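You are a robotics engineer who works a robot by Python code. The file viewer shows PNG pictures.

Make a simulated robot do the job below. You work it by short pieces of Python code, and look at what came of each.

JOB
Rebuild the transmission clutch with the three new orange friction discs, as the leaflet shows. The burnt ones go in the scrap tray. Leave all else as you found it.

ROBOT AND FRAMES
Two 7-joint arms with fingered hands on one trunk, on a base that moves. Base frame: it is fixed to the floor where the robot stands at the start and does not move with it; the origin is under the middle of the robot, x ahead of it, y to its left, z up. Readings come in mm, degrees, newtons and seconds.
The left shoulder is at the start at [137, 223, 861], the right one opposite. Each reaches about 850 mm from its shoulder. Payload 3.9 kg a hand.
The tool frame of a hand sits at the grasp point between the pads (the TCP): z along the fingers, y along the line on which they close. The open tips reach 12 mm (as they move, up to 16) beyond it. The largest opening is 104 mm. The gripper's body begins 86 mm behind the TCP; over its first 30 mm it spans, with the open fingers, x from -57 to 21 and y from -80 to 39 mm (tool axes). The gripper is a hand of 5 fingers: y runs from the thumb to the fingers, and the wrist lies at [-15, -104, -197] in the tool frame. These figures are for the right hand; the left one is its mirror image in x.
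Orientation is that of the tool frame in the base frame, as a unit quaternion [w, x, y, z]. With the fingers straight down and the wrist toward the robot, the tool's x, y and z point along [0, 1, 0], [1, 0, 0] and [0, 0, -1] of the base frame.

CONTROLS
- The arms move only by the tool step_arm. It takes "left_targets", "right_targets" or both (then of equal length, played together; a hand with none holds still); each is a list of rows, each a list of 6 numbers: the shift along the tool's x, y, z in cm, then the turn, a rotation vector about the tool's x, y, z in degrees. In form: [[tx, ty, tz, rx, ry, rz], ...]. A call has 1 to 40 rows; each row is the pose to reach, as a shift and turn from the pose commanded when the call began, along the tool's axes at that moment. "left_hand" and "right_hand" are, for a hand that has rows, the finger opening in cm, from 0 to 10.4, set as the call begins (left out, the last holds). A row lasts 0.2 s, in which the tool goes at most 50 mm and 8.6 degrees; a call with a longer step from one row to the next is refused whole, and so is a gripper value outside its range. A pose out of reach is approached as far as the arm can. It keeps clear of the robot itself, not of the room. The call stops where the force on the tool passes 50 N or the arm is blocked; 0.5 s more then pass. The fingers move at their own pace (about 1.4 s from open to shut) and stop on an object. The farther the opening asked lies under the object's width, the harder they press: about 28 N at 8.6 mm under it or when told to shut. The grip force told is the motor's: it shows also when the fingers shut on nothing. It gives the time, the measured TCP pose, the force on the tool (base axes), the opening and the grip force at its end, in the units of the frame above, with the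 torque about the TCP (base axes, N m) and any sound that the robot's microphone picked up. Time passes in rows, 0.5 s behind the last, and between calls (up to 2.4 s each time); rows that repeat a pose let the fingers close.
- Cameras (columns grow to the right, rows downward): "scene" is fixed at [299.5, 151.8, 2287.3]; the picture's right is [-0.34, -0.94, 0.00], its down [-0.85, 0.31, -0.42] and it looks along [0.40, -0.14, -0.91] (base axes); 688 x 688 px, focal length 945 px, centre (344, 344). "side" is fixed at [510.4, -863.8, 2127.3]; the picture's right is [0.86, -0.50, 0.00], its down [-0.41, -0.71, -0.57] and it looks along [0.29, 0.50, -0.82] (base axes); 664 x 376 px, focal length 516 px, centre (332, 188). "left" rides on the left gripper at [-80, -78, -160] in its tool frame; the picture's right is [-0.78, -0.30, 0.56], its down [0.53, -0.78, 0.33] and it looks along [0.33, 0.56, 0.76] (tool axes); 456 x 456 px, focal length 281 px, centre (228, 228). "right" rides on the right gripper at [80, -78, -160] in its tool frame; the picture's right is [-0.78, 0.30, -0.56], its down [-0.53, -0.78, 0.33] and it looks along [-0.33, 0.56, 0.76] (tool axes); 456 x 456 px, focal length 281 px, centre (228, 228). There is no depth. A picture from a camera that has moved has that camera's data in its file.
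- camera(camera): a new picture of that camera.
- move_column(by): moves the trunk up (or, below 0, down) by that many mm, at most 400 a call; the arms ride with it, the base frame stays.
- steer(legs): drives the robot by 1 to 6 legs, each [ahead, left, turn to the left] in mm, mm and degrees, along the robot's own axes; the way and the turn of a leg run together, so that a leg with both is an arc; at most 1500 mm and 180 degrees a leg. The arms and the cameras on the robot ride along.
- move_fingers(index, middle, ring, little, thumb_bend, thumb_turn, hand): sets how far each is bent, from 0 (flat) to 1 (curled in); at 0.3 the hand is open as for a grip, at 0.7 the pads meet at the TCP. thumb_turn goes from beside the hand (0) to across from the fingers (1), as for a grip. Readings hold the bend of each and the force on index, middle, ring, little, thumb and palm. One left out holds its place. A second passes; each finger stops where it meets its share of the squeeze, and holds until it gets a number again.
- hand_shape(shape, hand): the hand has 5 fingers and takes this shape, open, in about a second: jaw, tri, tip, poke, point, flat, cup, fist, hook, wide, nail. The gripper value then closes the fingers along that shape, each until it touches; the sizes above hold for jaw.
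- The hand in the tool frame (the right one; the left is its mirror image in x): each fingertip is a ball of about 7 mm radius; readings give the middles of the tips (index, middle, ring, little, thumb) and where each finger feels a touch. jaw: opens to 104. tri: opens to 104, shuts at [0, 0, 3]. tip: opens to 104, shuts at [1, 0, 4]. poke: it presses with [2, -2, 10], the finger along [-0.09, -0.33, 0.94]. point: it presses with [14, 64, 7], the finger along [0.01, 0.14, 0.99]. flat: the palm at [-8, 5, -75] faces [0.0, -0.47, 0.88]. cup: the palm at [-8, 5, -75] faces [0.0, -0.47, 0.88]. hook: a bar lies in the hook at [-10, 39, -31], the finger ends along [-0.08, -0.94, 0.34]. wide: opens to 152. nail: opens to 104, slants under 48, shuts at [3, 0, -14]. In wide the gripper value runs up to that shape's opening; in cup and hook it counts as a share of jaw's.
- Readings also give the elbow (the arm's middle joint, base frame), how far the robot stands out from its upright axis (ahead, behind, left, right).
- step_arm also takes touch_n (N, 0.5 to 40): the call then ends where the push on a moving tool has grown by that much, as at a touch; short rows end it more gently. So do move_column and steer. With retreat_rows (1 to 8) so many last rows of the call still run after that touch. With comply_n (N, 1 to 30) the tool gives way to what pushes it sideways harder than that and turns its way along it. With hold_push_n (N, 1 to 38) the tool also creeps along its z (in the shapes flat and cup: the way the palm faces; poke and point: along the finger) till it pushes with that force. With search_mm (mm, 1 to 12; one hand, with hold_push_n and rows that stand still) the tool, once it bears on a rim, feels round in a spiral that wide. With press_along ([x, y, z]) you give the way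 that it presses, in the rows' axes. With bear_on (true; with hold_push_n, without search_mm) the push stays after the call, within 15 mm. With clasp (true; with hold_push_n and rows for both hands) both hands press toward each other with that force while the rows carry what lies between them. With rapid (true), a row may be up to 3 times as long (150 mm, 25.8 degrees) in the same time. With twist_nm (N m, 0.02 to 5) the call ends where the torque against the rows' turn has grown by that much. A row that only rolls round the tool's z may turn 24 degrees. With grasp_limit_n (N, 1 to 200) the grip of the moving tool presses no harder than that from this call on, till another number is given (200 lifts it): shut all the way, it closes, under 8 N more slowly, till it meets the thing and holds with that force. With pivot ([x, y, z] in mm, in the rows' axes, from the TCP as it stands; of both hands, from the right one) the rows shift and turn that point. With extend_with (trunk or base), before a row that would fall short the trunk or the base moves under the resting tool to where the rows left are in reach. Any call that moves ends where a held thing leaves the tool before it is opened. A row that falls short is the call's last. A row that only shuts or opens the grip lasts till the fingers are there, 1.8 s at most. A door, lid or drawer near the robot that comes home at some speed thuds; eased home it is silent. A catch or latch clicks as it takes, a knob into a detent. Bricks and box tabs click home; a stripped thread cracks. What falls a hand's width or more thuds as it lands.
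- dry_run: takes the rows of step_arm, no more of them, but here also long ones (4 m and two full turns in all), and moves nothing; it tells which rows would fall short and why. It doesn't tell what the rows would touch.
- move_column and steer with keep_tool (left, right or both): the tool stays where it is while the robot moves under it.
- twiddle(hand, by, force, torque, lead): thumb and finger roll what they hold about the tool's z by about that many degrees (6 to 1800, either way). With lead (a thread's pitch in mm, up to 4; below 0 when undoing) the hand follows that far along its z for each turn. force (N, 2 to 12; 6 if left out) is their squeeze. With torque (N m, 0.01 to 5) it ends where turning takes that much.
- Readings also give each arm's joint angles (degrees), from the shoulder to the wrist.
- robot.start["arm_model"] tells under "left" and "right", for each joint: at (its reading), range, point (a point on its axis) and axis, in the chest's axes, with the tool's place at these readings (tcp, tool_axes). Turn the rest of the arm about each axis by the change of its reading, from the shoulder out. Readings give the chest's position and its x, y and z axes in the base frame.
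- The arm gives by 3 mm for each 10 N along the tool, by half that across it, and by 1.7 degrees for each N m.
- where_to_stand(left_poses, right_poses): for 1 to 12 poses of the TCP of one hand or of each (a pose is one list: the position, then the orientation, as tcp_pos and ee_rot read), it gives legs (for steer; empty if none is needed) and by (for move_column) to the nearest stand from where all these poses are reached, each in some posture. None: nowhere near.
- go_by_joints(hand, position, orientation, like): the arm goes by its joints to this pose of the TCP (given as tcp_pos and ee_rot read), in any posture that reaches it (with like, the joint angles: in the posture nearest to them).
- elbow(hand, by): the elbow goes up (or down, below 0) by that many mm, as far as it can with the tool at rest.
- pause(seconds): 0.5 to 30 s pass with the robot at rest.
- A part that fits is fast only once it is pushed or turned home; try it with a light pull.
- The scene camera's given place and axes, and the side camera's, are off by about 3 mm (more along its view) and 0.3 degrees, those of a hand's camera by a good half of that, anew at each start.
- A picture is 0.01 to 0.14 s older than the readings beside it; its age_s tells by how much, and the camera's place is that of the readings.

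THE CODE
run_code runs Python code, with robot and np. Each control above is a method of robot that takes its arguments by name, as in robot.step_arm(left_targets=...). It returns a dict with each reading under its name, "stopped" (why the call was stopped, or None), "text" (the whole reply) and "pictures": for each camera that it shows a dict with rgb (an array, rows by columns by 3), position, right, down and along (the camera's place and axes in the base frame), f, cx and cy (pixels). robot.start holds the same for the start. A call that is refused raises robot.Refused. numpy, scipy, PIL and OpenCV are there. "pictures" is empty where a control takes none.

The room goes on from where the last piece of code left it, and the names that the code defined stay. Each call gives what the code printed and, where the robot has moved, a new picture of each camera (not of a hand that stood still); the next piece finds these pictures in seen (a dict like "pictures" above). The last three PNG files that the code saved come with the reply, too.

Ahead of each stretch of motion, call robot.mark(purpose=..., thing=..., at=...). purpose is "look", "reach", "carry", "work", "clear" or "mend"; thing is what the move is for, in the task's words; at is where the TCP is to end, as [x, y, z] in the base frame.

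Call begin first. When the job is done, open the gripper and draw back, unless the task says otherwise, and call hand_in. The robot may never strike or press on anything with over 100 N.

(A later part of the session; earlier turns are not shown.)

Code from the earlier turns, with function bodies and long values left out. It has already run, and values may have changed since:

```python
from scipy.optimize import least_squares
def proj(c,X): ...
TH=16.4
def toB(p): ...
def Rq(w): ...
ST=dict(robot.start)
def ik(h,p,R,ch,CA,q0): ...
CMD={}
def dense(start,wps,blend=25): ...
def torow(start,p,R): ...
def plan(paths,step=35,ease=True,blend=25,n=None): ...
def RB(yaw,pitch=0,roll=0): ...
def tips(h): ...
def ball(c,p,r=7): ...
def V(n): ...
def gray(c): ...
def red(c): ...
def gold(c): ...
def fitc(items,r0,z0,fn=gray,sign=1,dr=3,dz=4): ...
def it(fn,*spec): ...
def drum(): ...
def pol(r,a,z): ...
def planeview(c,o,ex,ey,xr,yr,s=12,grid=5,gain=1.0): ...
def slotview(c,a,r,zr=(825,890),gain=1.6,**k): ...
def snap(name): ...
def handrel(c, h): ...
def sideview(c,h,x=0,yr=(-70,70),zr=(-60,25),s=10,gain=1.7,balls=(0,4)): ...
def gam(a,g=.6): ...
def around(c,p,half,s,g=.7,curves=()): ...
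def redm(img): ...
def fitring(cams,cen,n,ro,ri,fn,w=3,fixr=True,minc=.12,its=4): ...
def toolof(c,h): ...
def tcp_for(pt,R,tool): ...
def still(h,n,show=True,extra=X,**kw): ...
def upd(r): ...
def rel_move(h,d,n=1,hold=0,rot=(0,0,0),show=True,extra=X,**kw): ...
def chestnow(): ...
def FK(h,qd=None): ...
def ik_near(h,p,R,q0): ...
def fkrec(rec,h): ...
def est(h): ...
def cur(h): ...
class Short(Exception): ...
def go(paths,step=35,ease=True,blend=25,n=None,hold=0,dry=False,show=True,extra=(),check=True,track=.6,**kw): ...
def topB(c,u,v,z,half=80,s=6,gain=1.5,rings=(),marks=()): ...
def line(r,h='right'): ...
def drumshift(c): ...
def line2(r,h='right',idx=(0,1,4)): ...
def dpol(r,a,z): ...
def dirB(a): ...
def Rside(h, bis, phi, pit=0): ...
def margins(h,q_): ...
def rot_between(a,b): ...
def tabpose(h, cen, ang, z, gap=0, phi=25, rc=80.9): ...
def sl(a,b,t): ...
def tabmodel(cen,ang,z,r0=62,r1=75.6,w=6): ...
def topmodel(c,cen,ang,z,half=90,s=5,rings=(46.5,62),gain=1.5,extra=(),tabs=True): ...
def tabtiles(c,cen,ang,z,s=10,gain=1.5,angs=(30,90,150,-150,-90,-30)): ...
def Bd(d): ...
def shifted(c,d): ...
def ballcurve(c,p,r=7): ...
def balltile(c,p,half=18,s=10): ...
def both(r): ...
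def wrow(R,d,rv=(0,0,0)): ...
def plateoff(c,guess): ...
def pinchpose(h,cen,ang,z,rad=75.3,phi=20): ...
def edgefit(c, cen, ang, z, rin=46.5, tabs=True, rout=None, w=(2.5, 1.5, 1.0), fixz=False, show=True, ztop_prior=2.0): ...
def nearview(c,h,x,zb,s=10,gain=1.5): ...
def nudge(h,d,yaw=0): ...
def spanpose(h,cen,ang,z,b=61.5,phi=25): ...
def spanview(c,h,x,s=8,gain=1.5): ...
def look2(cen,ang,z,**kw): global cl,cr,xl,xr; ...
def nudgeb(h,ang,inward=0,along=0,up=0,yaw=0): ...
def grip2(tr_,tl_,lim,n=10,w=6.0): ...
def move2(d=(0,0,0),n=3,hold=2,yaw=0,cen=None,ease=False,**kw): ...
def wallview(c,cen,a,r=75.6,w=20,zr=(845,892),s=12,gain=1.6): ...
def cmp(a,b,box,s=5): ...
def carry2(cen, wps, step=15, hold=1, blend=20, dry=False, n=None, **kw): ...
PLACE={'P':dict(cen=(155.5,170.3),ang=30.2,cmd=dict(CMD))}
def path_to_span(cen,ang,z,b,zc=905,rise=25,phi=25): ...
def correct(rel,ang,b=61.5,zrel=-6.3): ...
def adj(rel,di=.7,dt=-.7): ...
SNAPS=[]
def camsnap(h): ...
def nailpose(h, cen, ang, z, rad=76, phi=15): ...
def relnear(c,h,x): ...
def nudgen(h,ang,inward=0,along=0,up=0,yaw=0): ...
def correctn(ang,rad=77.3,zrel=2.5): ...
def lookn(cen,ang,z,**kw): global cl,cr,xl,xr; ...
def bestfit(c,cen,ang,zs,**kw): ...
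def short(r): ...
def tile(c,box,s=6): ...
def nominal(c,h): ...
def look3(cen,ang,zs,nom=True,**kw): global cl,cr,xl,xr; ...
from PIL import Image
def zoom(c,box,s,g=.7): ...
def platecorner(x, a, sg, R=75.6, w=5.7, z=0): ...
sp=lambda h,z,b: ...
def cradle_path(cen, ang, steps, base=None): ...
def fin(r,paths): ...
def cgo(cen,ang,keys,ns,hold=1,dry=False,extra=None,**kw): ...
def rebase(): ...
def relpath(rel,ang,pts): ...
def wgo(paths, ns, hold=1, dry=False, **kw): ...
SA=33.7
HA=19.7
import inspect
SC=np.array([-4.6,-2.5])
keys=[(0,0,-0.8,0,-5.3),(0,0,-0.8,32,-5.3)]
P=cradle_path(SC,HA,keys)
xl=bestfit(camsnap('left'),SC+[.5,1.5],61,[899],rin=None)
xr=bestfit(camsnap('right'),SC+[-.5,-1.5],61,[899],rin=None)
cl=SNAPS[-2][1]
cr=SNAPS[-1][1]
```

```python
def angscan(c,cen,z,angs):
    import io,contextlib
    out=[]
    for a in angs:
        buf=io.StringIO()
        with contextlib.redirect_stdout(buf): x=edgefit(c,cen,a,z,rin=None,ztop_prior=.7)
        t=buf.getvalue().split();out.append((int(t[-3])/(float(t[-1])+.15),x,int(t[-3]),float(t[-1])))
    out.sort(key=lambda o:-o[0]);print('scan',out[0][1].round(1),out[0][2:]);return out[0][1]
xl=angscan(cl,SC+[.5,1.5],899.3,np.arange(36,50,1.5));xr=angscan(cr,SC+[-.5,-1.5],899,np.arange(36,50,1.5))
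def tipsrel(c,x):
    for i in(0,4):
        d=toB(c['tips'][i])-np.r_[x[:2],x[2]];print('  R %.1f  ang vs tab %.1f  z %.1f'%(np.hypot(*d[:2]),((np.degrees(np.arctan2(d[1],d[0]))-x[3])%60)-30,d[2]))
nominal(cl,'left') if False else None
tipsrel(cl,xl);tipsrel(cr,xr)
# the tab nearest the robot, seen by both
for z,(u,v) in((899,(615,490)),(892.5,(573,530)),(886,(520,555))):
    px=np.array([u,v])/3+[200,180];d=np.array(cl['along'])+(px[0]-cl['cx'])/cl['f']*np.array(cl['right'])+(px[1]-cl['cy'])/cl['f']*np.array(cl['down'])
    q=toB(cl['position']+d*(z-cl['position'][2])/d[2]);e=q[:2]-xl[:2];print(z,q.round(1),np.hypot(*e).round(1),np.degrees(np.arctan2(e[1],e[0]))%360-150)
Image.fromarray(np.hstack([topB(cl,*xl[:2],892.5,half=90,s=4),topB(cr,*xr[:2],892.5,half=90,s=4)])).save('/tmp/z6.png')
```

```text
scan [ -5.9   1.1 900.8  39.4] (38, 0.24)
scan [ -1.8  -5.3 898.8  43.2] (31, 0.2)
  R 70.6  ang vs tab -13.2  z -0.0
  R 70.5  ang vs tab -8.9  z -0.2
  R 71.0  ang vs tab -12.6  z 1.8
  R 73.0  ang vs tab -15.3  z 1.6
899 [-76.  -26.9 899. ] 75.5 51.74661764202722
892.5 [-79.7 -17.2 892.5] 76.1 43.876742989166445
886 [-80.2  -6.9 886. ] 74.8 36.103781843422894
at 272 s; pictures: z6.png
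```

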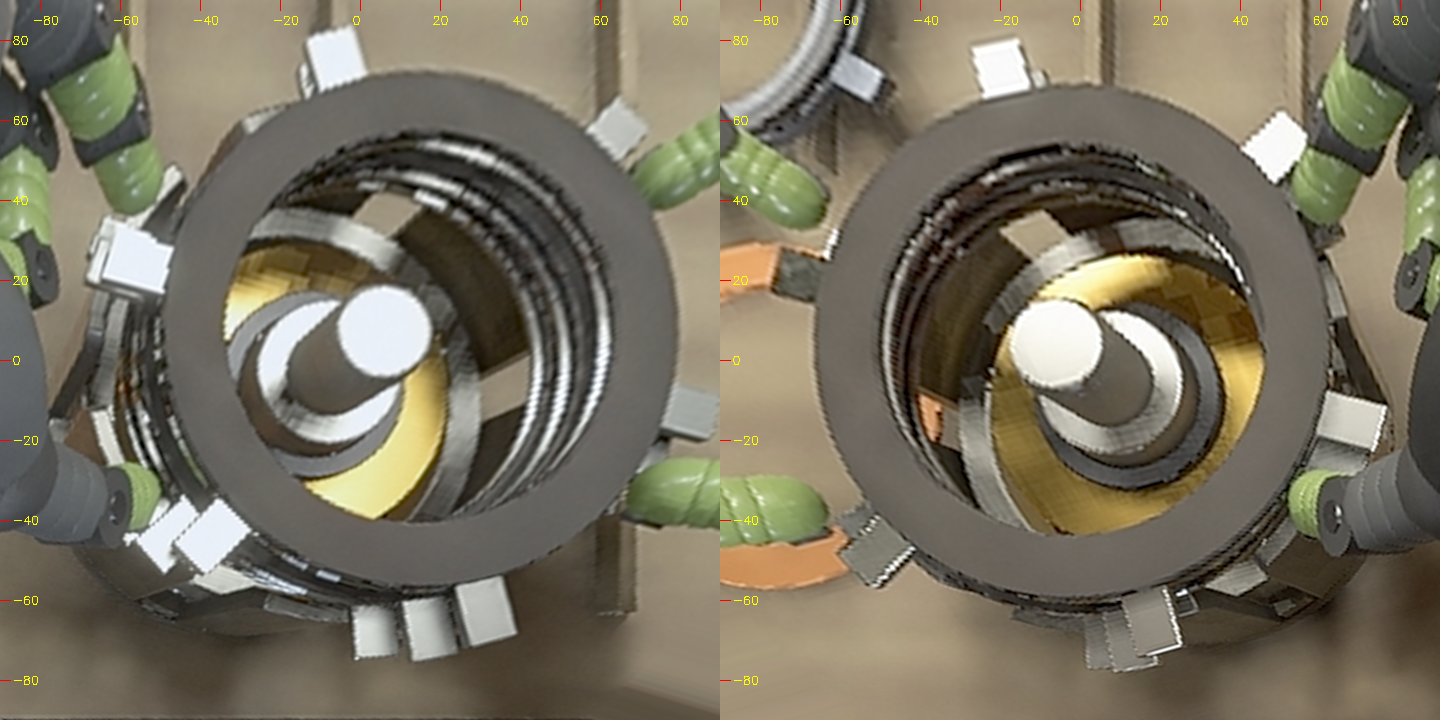

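```python
def cornerfit(c,obs,o,s,x0,tilt=False,zw=1):
    f=lambda x:np.r_[np.concatenate([proj(c,platecorner(x,a,sg))[0]-(np.array([u,v])/s+o) for a,sg,u,v in obs]),(x[2]-x0[2])*zw,x[4:]*(0.05 if tilt else 10)]
    r=least_squares(f,np.r_[x0,0,0],loss='soft_l1');print(r.x.round(1),np.abs(r.fun).max().round(2));return r.x
obsL=[(150,-1,598,506),(150,1,632,473),(90,-1,246,487),(90,1,294,515),(30,-1,68,205),(30,1,68,248),(-30,1,170,42),(-30,-1,200,32),(-90,1,410,40),(-90,-1,447,42),(-150,1,636,212),(-150,-1,648,247)]
obsR=[(150,-1,281,594),(150,1,332,597),(-150,1,663,383),(-150,-1,628,426),(-90,1,648,117),(-90,-1,660,140),(-30,1,423,40),(-30,-1,461,38),(90,-1,75,390),(90,1,80,425)]
xl=cornerfit(cl,obsL,(200,180),3,[-4,-2,899,45]);xr=cornerfit(cr,obsR,(16,180),3,[-4,-2,899,45])
tipsrel(cl,xl);tipsrel(cr,xr)
x8=cornerfit(cl,[(150,-1,557,544),(150,1,592,514),(90,-1,204,498),(90,1,250,528)],(200,180),3,[-4,-2,892.5,40],zw=5)
x6=cornerfit(cl,[(150,-1,503,564),(150,1,537,540)],(200,180),3,[-4,-2,886,34],zw=5)
for h in('right','left'): print(h,toB(CMD[h][0]).round(1),np.degrees(np.arctan2(*CMD[h][1].apply([0,1,0])[[1,0]]))-TH)
```

```text
[ -3.1  -7.2 899.6  44.8  -0.   -0. ] 3.71
[ -1.9  -8.6 898.9  45.4   0.   -0. ] 1.78
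  R 76.3  ang vs tab -13.4  z 1.2
  R 79.1  ang vs tab -15.6  z 0.9
  R 68.3  ang vs tab -13.3  z 1.7
  R 70.1  ang vs tab -18.8  z 1.4
[ -5.4  -3.8 892.5  40.7   0.   -0. ] 0.8
[ -5.2   5.5 886.   39.7   0.   -0. ] 0.45
right [ -5.  -68.7 901.9] -0.18999239296669757
left [ -6.1  64.6 901.3] -0.5893614947198493
at 272 s; pictures: none, as the robot has not moved
```

```python
HC=(toB(CMD['right'][0])[:2]+toB(CMD['left'][0])[:2])/2;print(HC)
HA=29.6
keys=[(2.2,-4.2,1.2,3,0.5),(2.0,-3.5,1.2,21.5,0.5)]
P=cradle_path(HC,HA,keys)
robot.mark(purpose='work',thing='top steel plate with burnt friction disc',at=[float(x) for x in P['right'][-1][0]])
r=cgo(HC,HA,keys,[3,10],hold=0,grasp_limit_n=1)
cl=camsnap('left');cr=camsnap('right')
xl=angscan(cl,[-3,-5],899.3,np.arange(56,66,1.5));xr=angscan(cr,[-3,-7],899,np.arange(56,66,1.5))
tipsrel(cl,xl);tipsrel(cr,xr)
Image.fromarray(np.hstack([zoom(cl,(200,180,440,400),3,.7),zoom(cr,(16,180,256,400),3,.7)])).save('/tmp/z7.png')
```

```text
[-5.56806188 -2.04870034]
t274.6 
  r z902.4 F[-0.3 -0.1  0.3] | I 0.3 [0.5, 37.0, 4.1] None | T 0.1 [0.2, -37.9, 3.0] None
  l z904.0 F[-0.3  0.4 -0.5] | I 0.0 [-1.2, 37.4, 4.5] None | T 0.0 [0.2, -37.1, 3.2] None
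right [ 0.4  0.7 -0.7] 59.8 0.1 [0.3, 0.0, 0.0, 0.1, 0.1, 0.1] [92.0, 39.2, -110.3, 105.5, 67.1, -16.8, 74.8]
left [ 1.1 -0.1  1.5] 59.8 0.2 [0.0, 0.0, 0.0, 0.0, 0.0, 0.0] [47.6, 63.8, -67.5, 137.0, 17.6, -57.8, 117.5]
scan [ -3.4  -6.7 899.7  61.8] (59, 0.14)
scan [ -2.1  -8.2 899.4  62. ] (46, 0.09)
  R 74.6  ang vs tab -11.6  z 3.4
  R 75.4  ang vs tab -12.0  z 2.4
  R 72.6  ang vs tab -9.2  z 2.5
  R 72.5  ang vs tab -11.4  z 2.2
at 275 s; pictures: scene, right, left, side, z7.png
```

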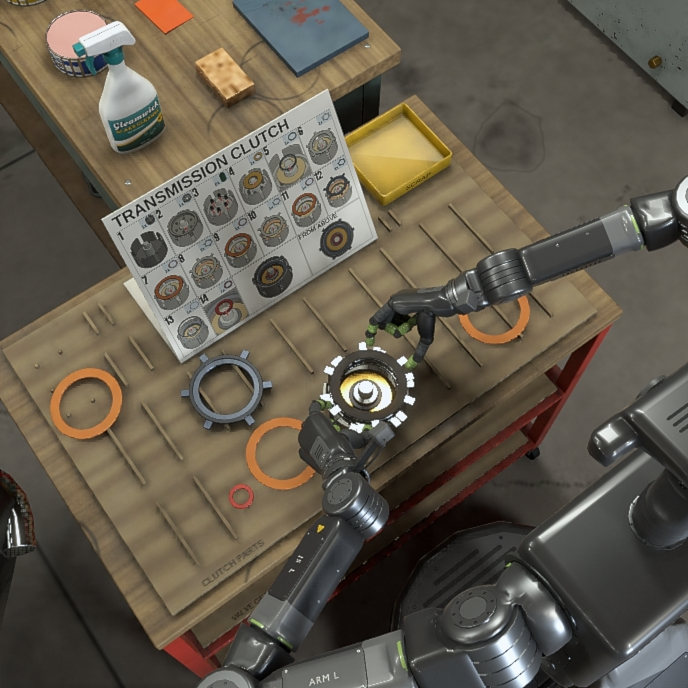

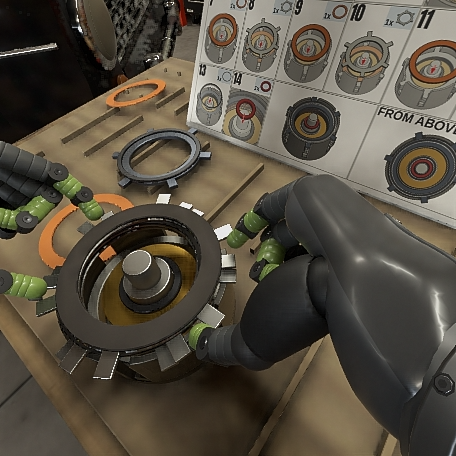

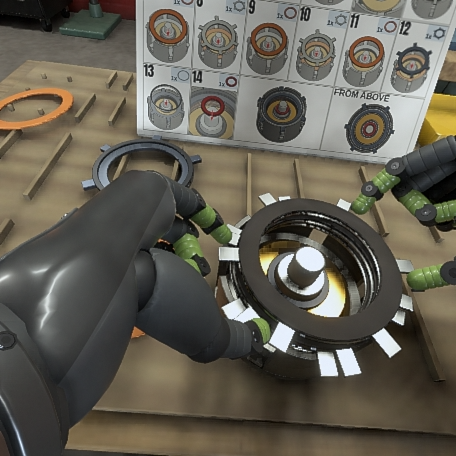

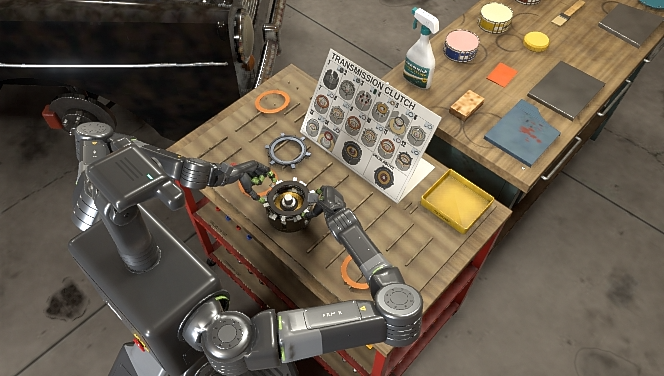

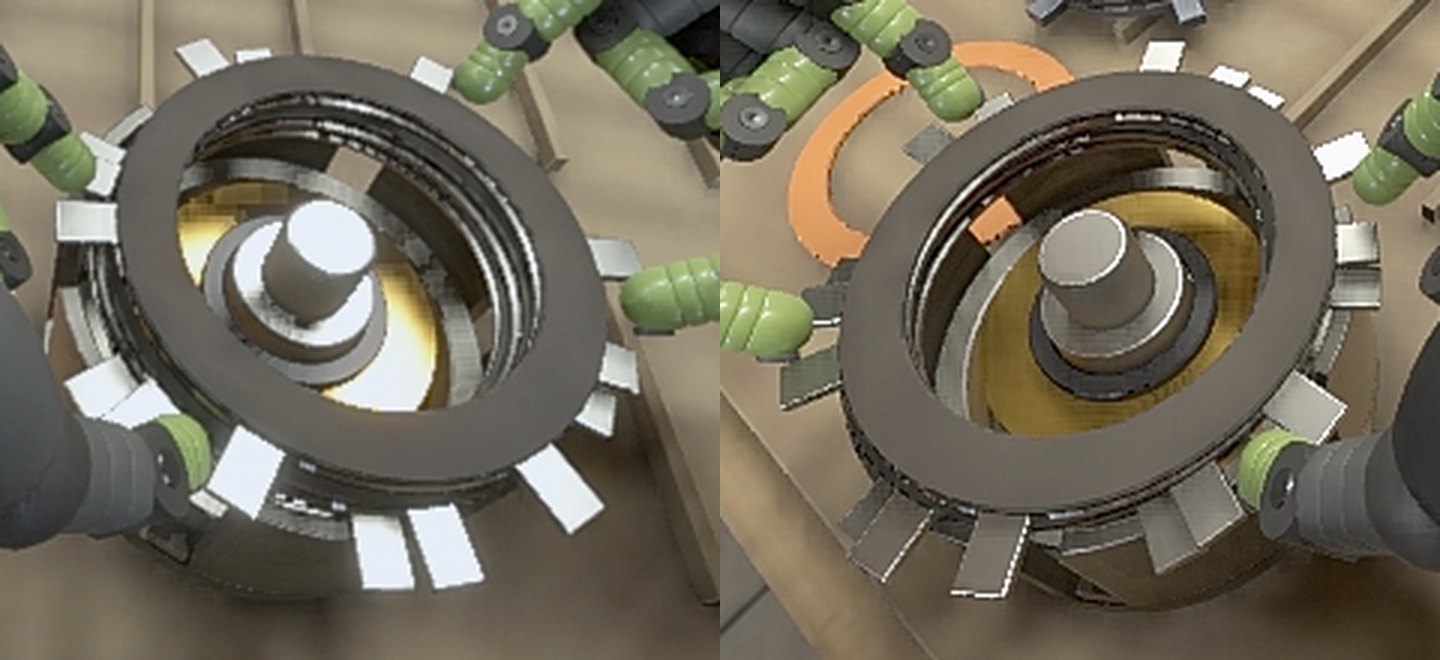

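```python
SC=np.array([-2.8,-7.4]);SA=2.0
def sp_(h,cen,ang,z,b,phi=42): return spanpose(h,cen,ang,z,b,phi)
paths={h:[sp_(h,SC,47,907,76),sp_(h,SC,35,909,80),sp_(h,SC,22,909,80),sp_(h,SC,9,907,80),sp_(h,SC,2.5,897,79),sp_(h,SC,2,887.5,75)] for h in('right','left')}
robot.mark(purpose='reach',thing='top steel plate with burnt friction disc',at=[float(x) for x in paths['right'][-1][0]])
r=wgo(paths,[2,2,2,2,2,2],hold=0,right_hand=6.4,left_hand=6.4,grasp_limit_n=1)
rel=look3(SC,SA,[899],rin=None)
```

```text
t277.4 
  r z889.6 F[-0.9 -0.3  0. ] | I 0.0 [-0.3, 38.2, 5.2] None | T 0.0 [-0.1, -39.3, 3.9] None
  l z891.6 F[-0.2  0.3  0.7] | I 0.0 [0.5, 39.6, 4.8] None | T 0.1 [0.6, -39.8, 2.3] None
right [ 2.3  0.1 -0.5] 63.1 0.2 [0.0, 0.1, 0.1, 0.0, 0.0, 0.0] [62.1, 31.0, -90.0, 131.4, 5.3, -90.1, 139.4]
left [1.3 1.3 0.8] 63.6 0.1 [0.0, 0.0, 0.0, 0.0, 0.1, 0.1] [65.3, 56.0, -74.8, 94.6, 114.7, -41.2, 2.5]
fit [ -2.3  -5.6 900.2   1.8] (60, 0.2)
fit [ -3.3  -8.9 896.7   2. ] (62, 0.14)
left index (c,b,vs top) [ 40.2  75.1 -10.1] thumb [-37.2  74.9 -10.3]
right index (c,b,vs top) [ 41.4  74.2 -10.7] thumb [-36.   73.8 -10.7]
at 277 s; pictures: scene, right, left, side, a.png
```

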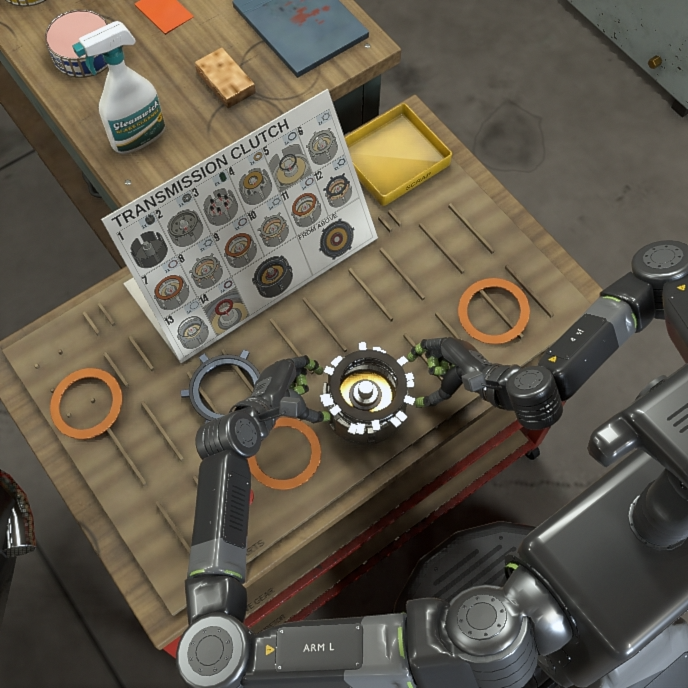

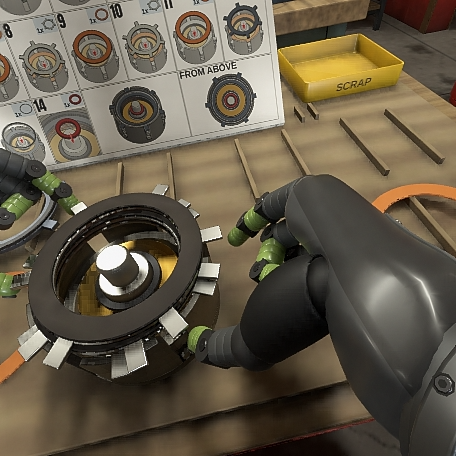

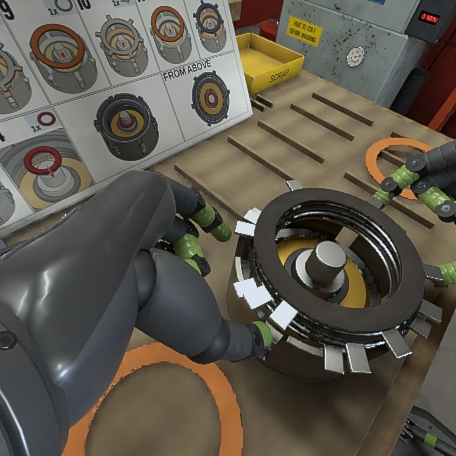

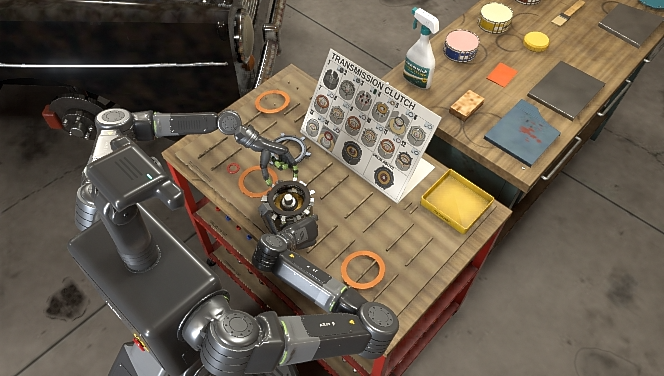

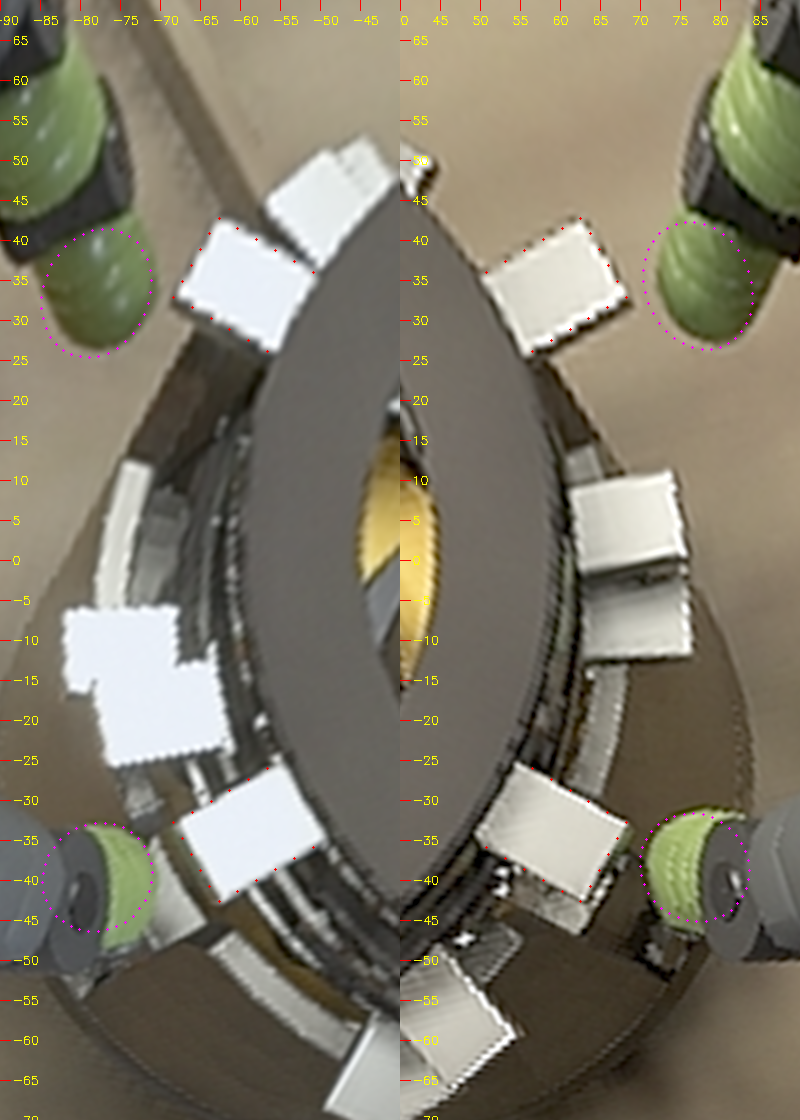

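```python
paths=relpath(rel,SA,[(69,-12.8),(65.5,-12),(63.3,-7),(63,-1)])
robot.mark(purpose='carry',thing='top steel plate with burnt friction disc',at=[float(x) for x in paths['right'][-1][0]])
r=wgo(paths,[2,1,2,2],hold=1,grasp_limit_n=1)
rel=look3(SC,SA,[906,909,912,915],rin=None)
```

```text
t279.4 
  r z898.8 F[-1.1 -1.6 -1.1] | I 1.2 [-0.5, 39.8, 3.8] [6.1, 40.4, -4.2] | T 1.1 [-0.1, -39.3, 3.9] [5.8, -39.0, -3.1]
  l z901.6 F[1.1 1.3 0.3] | I 1.5 [0.7, 39.3, 3.9] [-5.2, 40.1, -3.5] | T 1.1 [0.6, -39.8, 2.3] [-5.7, -39.2, -3.6]
right [ 0.7  0.8 -0.3] 63.6 0.1 [1.2, 0.0, 0.0, 0.1, 1.1, 0.0] [62.8, 28.8, -88.4, 130.9, 7.2, -91.5, 138.1]
left [1.  1.1 1.6] 67.9 0.6 [1.5, 0.0, 0.1, 0.1, 1.1, 0.0] [66.3, 56.2, -75.1, 97.2, 113.0, -40.9, 5.8]
fit [ -3.2  -4.6 911.6   2.2] (59, 0.19)
fit [ -4.9  -9.1 909.9   2.2] (61, 0.18)
left index (c,b,vs top) [ 40.5  64.2 -13.2] thumb [-36.9  64.9 -13.2]
right index (c,b,vs top) [ 38.6  62.9 -13.6] thumb [-38.8  62.9 -13.5]
at 279 s; pictures: scene, right, left, side, a.png
```

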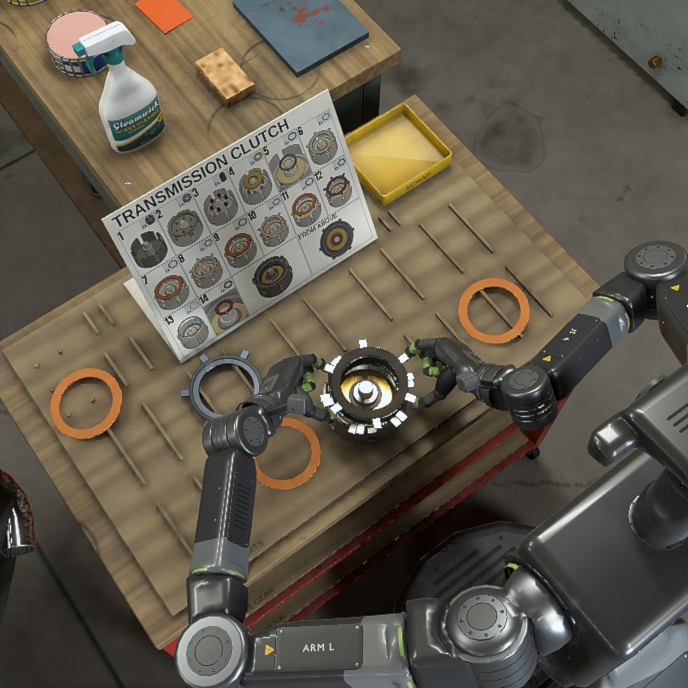

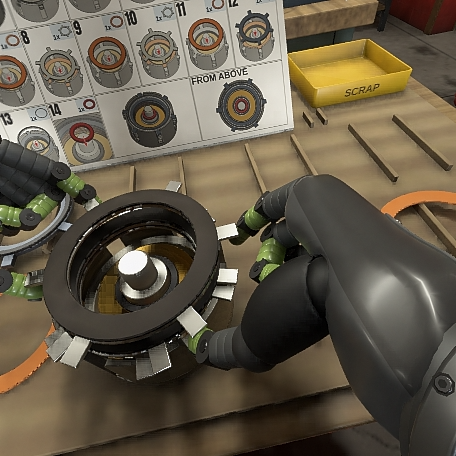

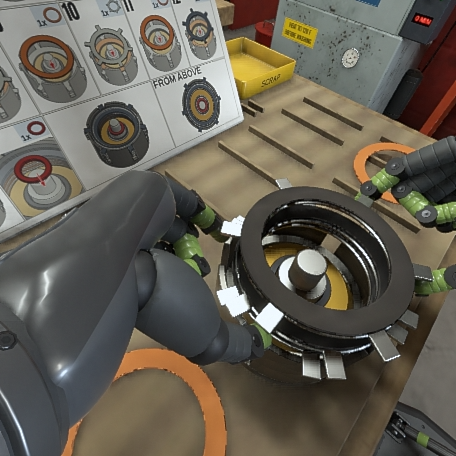

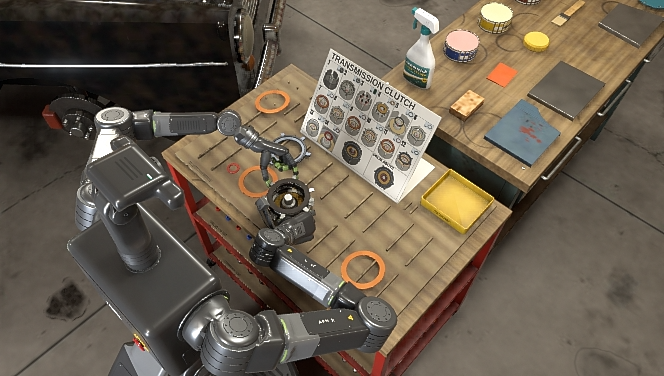

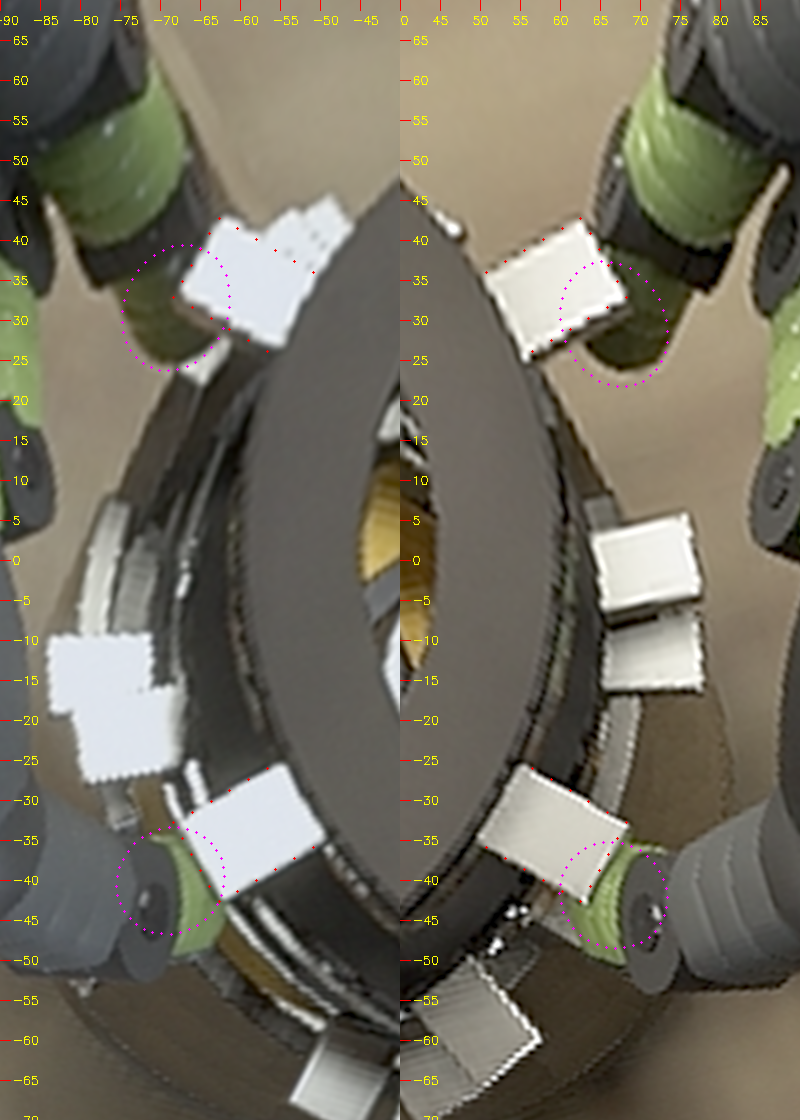

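```python
SC=np.array([-4.0,-6.9]);SA=2.2
keys=[(2,2,16,1,0,0),(45,50,20,14,.5,-1.5),(125,139,5,35,1.5,-5),(159.5,177.2,-35,42.8,2,-6),(159.5,177.2,-48,42.8,2,-6)]
P=cgo(SC,SA,keys,[3,5,7,5,2],dry=True)
for h in P:
    q=np.array(ST[h+'_joint angles'],float)
    for k in range(0,22,3):
        o=ik_near(h,*P[h][k],q);q=o[0] if isinstance(o,tuple) else o;print(h,k,np.round(q))
```

```text
22 every row is in reach
left fingertips at the last pose, as now bent (base frame): [[925.0, 205.0, 850.0], [869.0, 214.0, 886.0], [856.0, 227.0, 883.0], [850.0, 238.0, 882.0], [857.0, 164.0, 850.0]]
right fingertips at the last pose, as now bent (base frame): [[994.0, 91.0, 850.0], [976.0, 36.0, 886.0], [982.0, 20.0, 883.0], [988.0, 9.0, 881.0], [926.0, 49.0, 850.0]]
right 0 [ 63.  29. -88. 131.   8. -91. 138.]
right 3 [ 65.  29. -86. 130.  12. -89. 135.]
right 6 [ 69.  28. -85. 121.  19. -75. 126.]
right 9 [ 73.  24. -85. 107.  28. -61. 115.]
right 12 [ 77.  17. -87.  89.  41. -46.  97.]
right 15 [ 78.   8. -87.  70.  58. -37.  75.]
right 18 [ 75.  -2. -82.  48.  74. -34.  46.]
right 21 [ 73.  -5. -81.  42.  77. -32.  39.]
left 0 [ 67.  56. -75.  97. 113. -41.   7.]
left 3 [ 68.  58. -75.  99. 111. -40.  10.]
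left 6 [ 69.  62. -76.  99. 107. -37.  17.]
left 9 [ 70.  65. -78.  98. 101. -34.  26.]
left 12 [ 71.  66. -79.  96.  92. -31.  37.]
left 15 [ 71.  66. -80.  92.  85. -30.  45.]
left 18 [ 69.  64. -81.  87.  80. -27.  49.]
left 21 [ 67.  63. -81.  85.  80. -24.  49.]
at 279 s; pictures: scene, side
```

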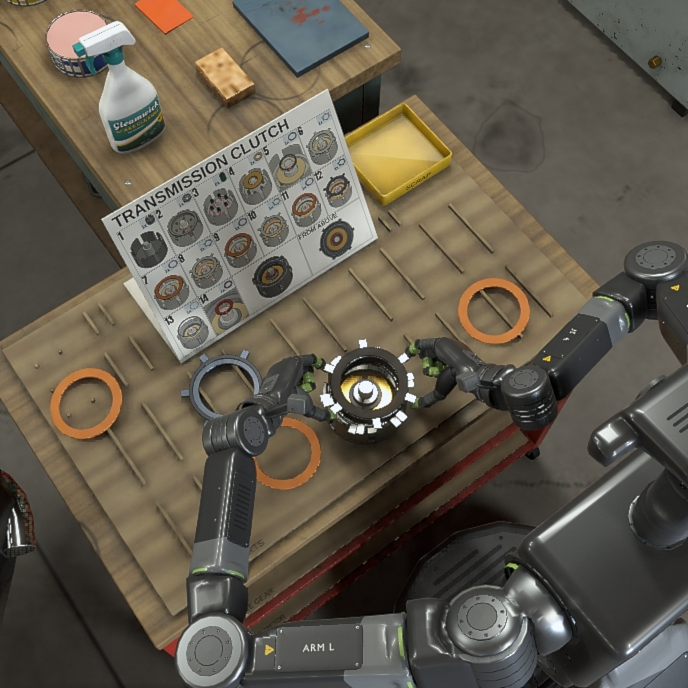

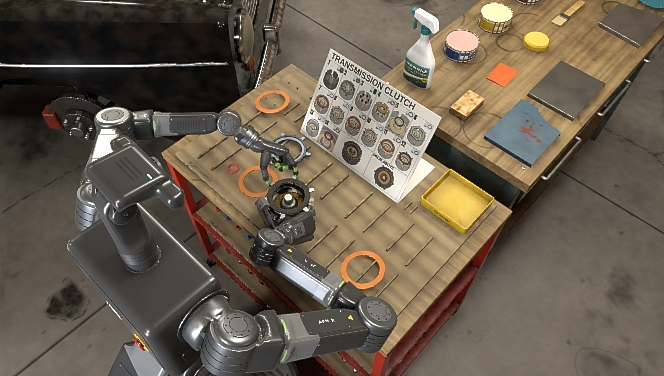

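```python
P2=cgo(SC,SA,keys+[(159.5,177.2,-76,42.8,4,-6),(159.5,177.2,-76,42.8,13,-6)],[3,6,9,7,3,3,2],dry=True)
robot.mark(purpose='carry',thing='top steel plate with burnt friction disc',at=[float(x) for x in P['right'][-1][0]])
r=cgo(SC,SA,keys,[3,6,9,7,3],hold=0)
rel=look3([155.5,170.3],45,[857,860,863,866],rin=None)
```

```text
33 every row is in reach
left fingertips at the last pose, as now bent (base frame): [[919.0, 214.0, 822.0], [863.0, 223.0, 858.0], [851.0, 236.0, 855.0], [844.0, 248.0, 854.0], [851.0, 174.0, 822.0]]
right fingertips at the last pose, as now bent (base frame): [[1000.0, 82.0, 822.0], [981.0, 27.0, 858.0], [988.0, 10.0, 855.0], [994.0, -1.0, 853.0], [932.0, 40.0, 822.0]]
t285.8 
  r z853.3 F[ 0.2 -2.5 -1.3] | I 0.9 [-0.6, 38.0, 4.1] [6.2, 38.5, -2.2] | T 1.1 [-0.9, -40.6, 3.3] [6.0, -38.6, -1.6]
  l z853.2 F[-1.   1.  -1.2] | I 1.1 [-0.3, 40.2, 4.5] [-6.9, 38.4, -1.7] | T 0.8 [1.2, -39.6, 2.5] [-5.5, -38.1, -2.5]
right [2.1 0.  1.1] 65.4 1.0 [0.9, 0.0, 0.0, 0.0, 1.1, 0.0] [75.9, -3.6, -87.5, 44.4, 80.3, -29.8, 43.5]
left [1.8 0.6 1.9] 66.7 0.9 [1.1, 0.0, 0.0, 0.0, 0.8, 0.0] [69.2, 63.6, -83.8, 86.3, 79.6, -23.9, 50.0]
fit [156.7 170.4 863.3  43.9] (46, 0.13)
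fit [157.2 167.5 863.4  44.5] (58, 0.22)
left index (c,b,vs top) [ 39.1  67.  -11.1] thumb [-38.3  66.3 -11. ]
right index (c,b,vs top) [ 39.9  65.1 -13.3] thumb [-37.5  65.2 -13.2]
at 286 s; pictures: scene, right, left, side, a.png
```

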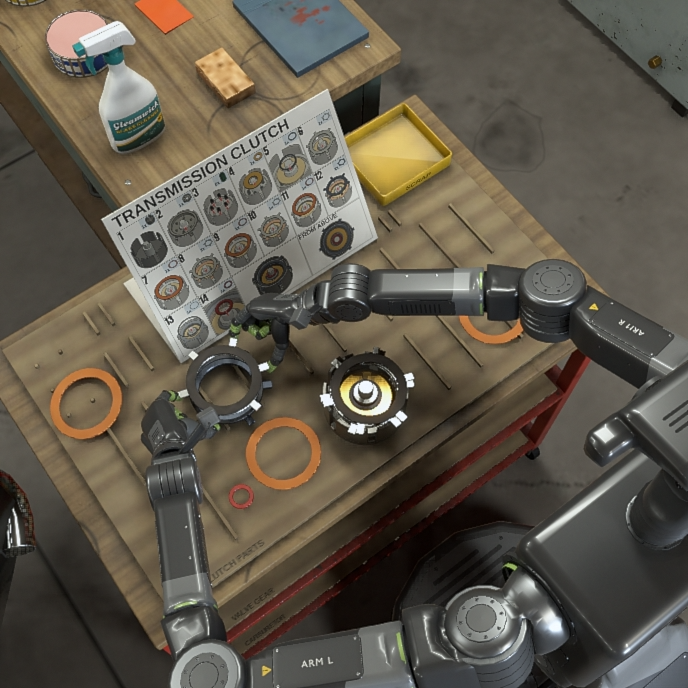

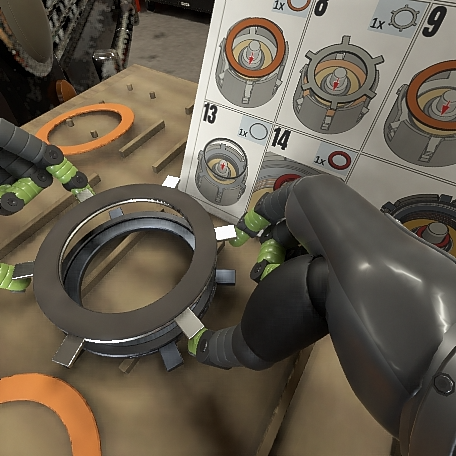

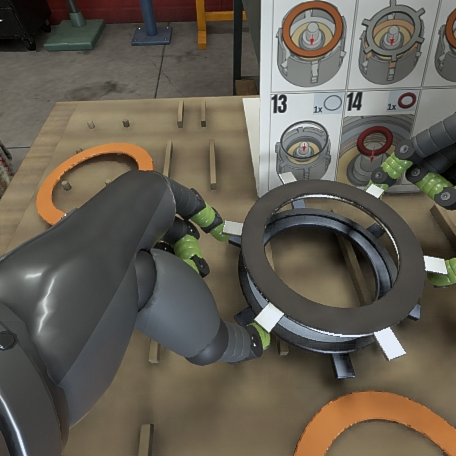

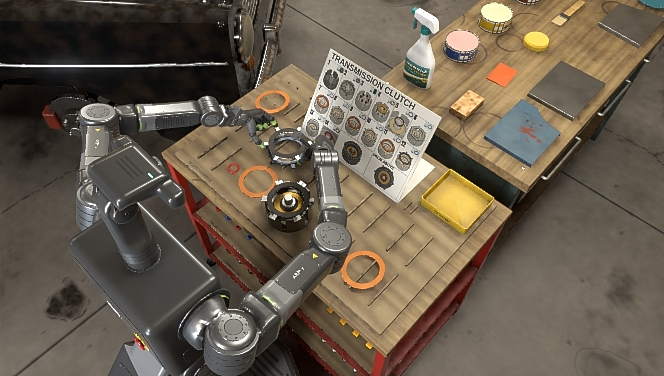

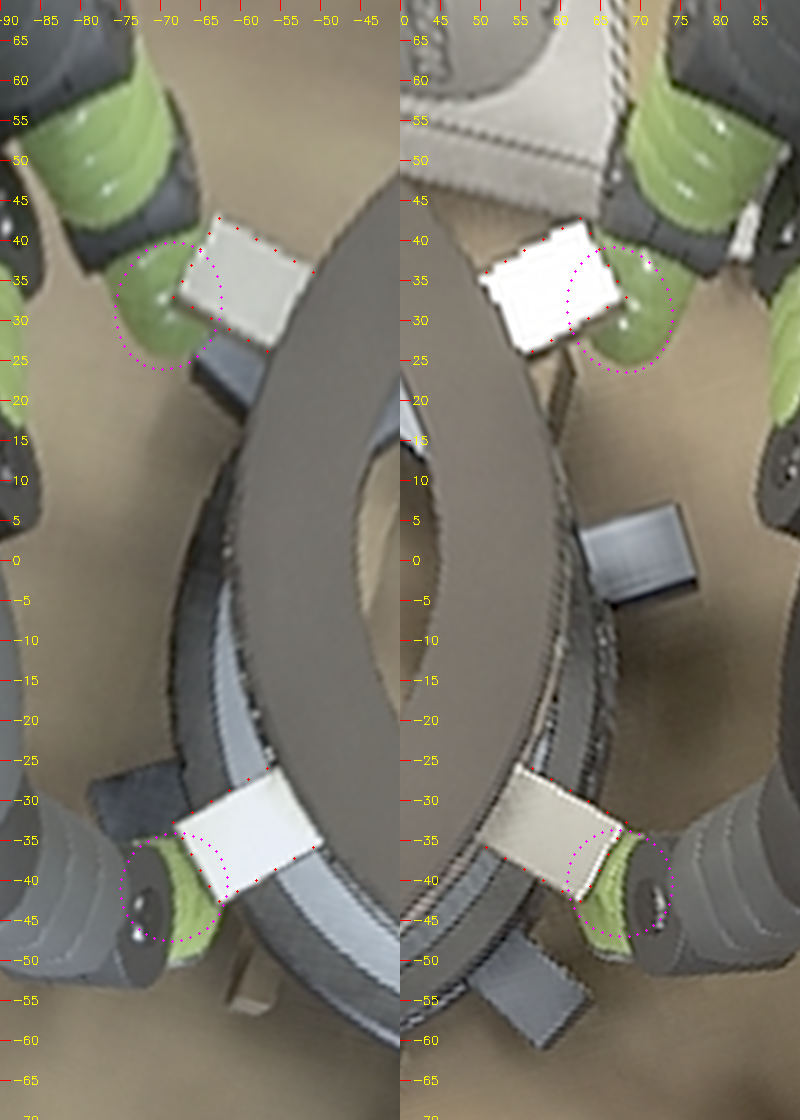

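```python
SC=np.array([157,169.]);SA=44.3
keys=[(-1,.8,-19,0,.6),(-1.2,1,-27.5,0,2.2)]
P=cradle_path(SC,SA,keys)
robot.mark(purpose='carry',thing='top steel plate with burnt friction disc',at=[float(x) for x in P['right'][-1][0]])
r=cgo(SC,SA,keys,[4,4],hold=0)
rel=look3([155.5,170.3],44.3,[833,835,837],rin=None)
```

```text
t288.2 stopped in row 8 (left hand): the held thing left the tool; the commanded pose is now the measured one
  r z825.2 F[ 0.8 -0.9  0. ] | I 0.1 [0.2, 39.2, 4.1] None | T 0.2 [-0.3, -40.3, 2.7] None
  l z826.0 F[-0.1  0.2  0.2] | I 0.0 [-0.3, 39.4, 4.4] None | T 0.1 [0.4, -40.2, 2.5] None
right [ 3.1 -0.8  0.9] 66.0 0.0 [0.1, 0.1, 0.0, 0.0, 0.2, 0.0] [72.8, -5.3, -86.0, 39.9, 81.8, -28.2, 37.9]
left [1.8 0.1 1.8] 65.1 0.0 [0.0, 0.0, 0.0, 0.1, 0.1, 0.0] [66.2, 62.2, -84.1, 83.7, 80.5, -20.7, 47.7]
fit [156.4 168.8 837.   44.7] (62, 0.08)
fit [155.2 167.2 836.3  44.8] (61, 0.17)
left index (c,b,vs top) [ 39.7  68.8 -13.1] thumb [-37.7  69.1 -13.1]
right index (c,b,vs top) [ 40.6  67.2 -12.9] thumb [-36.8  66.7 -12.9]
at 288 s; pictures: scene, right, left, side, a.png
```

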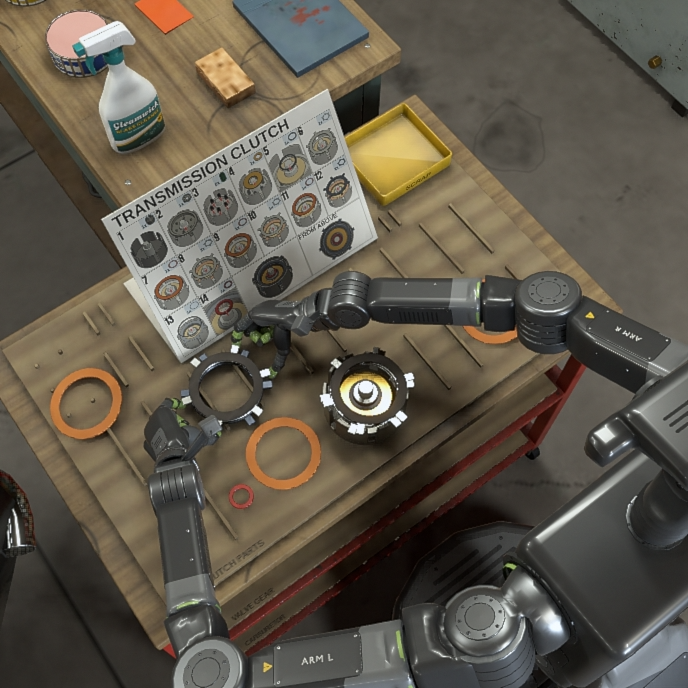

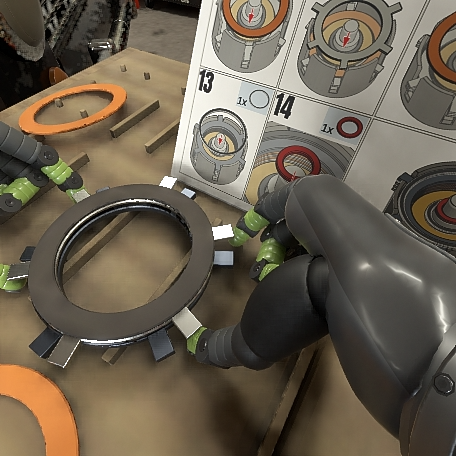

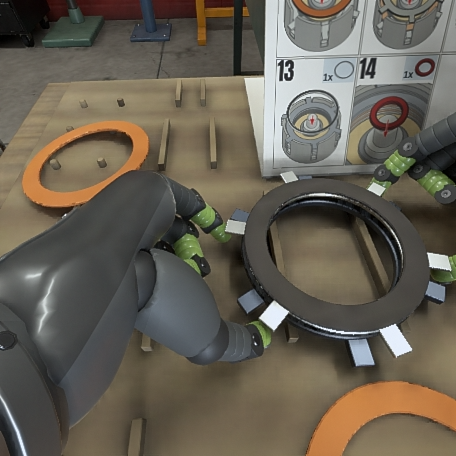

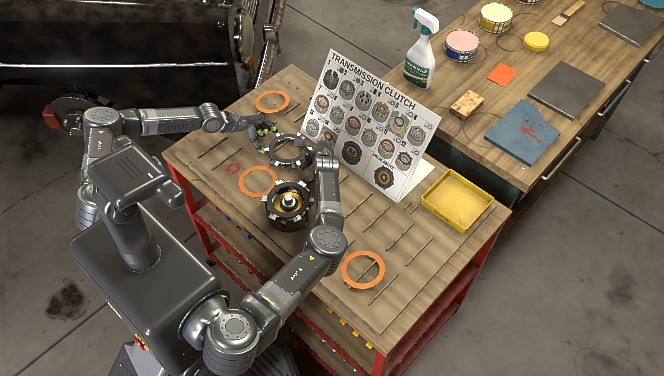

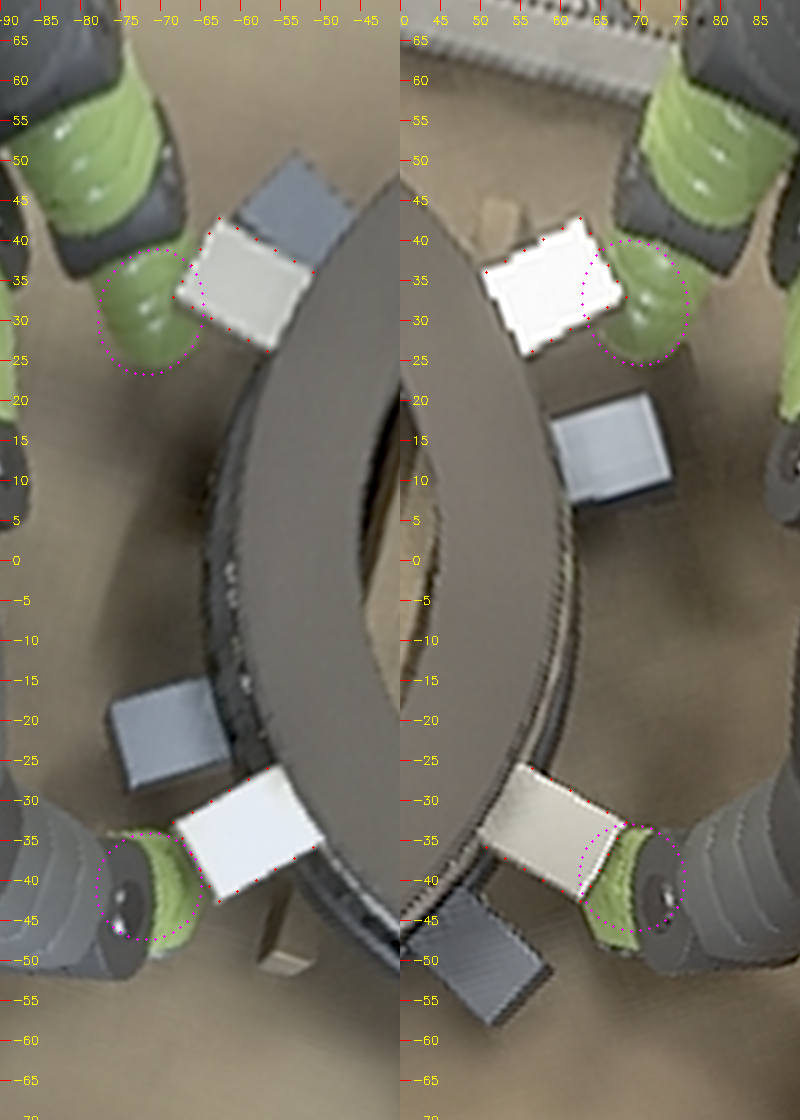

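```python
PLACE['s10']=(155.8,168.0,836.6,44.7)
SC=np.array([155.8,168.0]);SA=44.7
pl=relpath(rel,SA,[(75,-11),(76.5,-2),(72,8.5),(60,7.5)]);pr=relpath(rel,SA,[(74,-11),(76,-5),(75,-1.5),(73.3,-1.5)])
paths={'right':pr['right'],'left':pl['left']}
robot.mark(purpose='reach',thing='top burnt friction disc',at=[float(x) for x in paths['left'][-1][0]])
r=wgo(paths,[2,1,2,2],hold=0,grasp_limit_n=1,right_hand=6.45,left_hand=5.4)
rel=look3(SC,SA,[836.6],rin=None)
```

```text
t290.1 
  r z837.4 F[ 1.1 -0.4 -0.8] | I 0.9 [-0.3, 39.6, 4.4] [3.9, 36.9, 7.1] | T 0.1 [-0.3, -40.3, 2.7] None
  l z848.5 F[-0.9  2.5  2.8] | I 0.1 [1.0, 33.8, 3.4] None | T 3.9 [0.7, -35.8, 3.2] [5.4, -39.4, 11.8]
right [ 0.3 -0.3  0.5] 66.4 0.1 [0.9, 0.0, 0.0, 0.0, 0.1, 0.0] [73.9, -2.9, -86.3, 43.9, 80.0, -29.1, 41.3]
left [-0.6  0.4  2.2] 54.7 0.0 [0.1, 0.1, 0.1, 0.0, 3.9, 0.0] [67.9, 62.9, -82.8, 86.5, 77.3, -23.9, 51.9]
fit [157.  168.6 836.4  46.1] (55, 0.14)
fit [156.8 164.4 836.7  46.1] (52, 0.21)
left index (c,b,vs top) [39.6 61.7  9.1] thumb [-37.7  64.    9.1]
right index (c,b,vs top) [35.5 72.3 -1.6] thumb [-41.9  70.   -1.5]
at 290 s; pictures: scene, right, left, side, a.png
```

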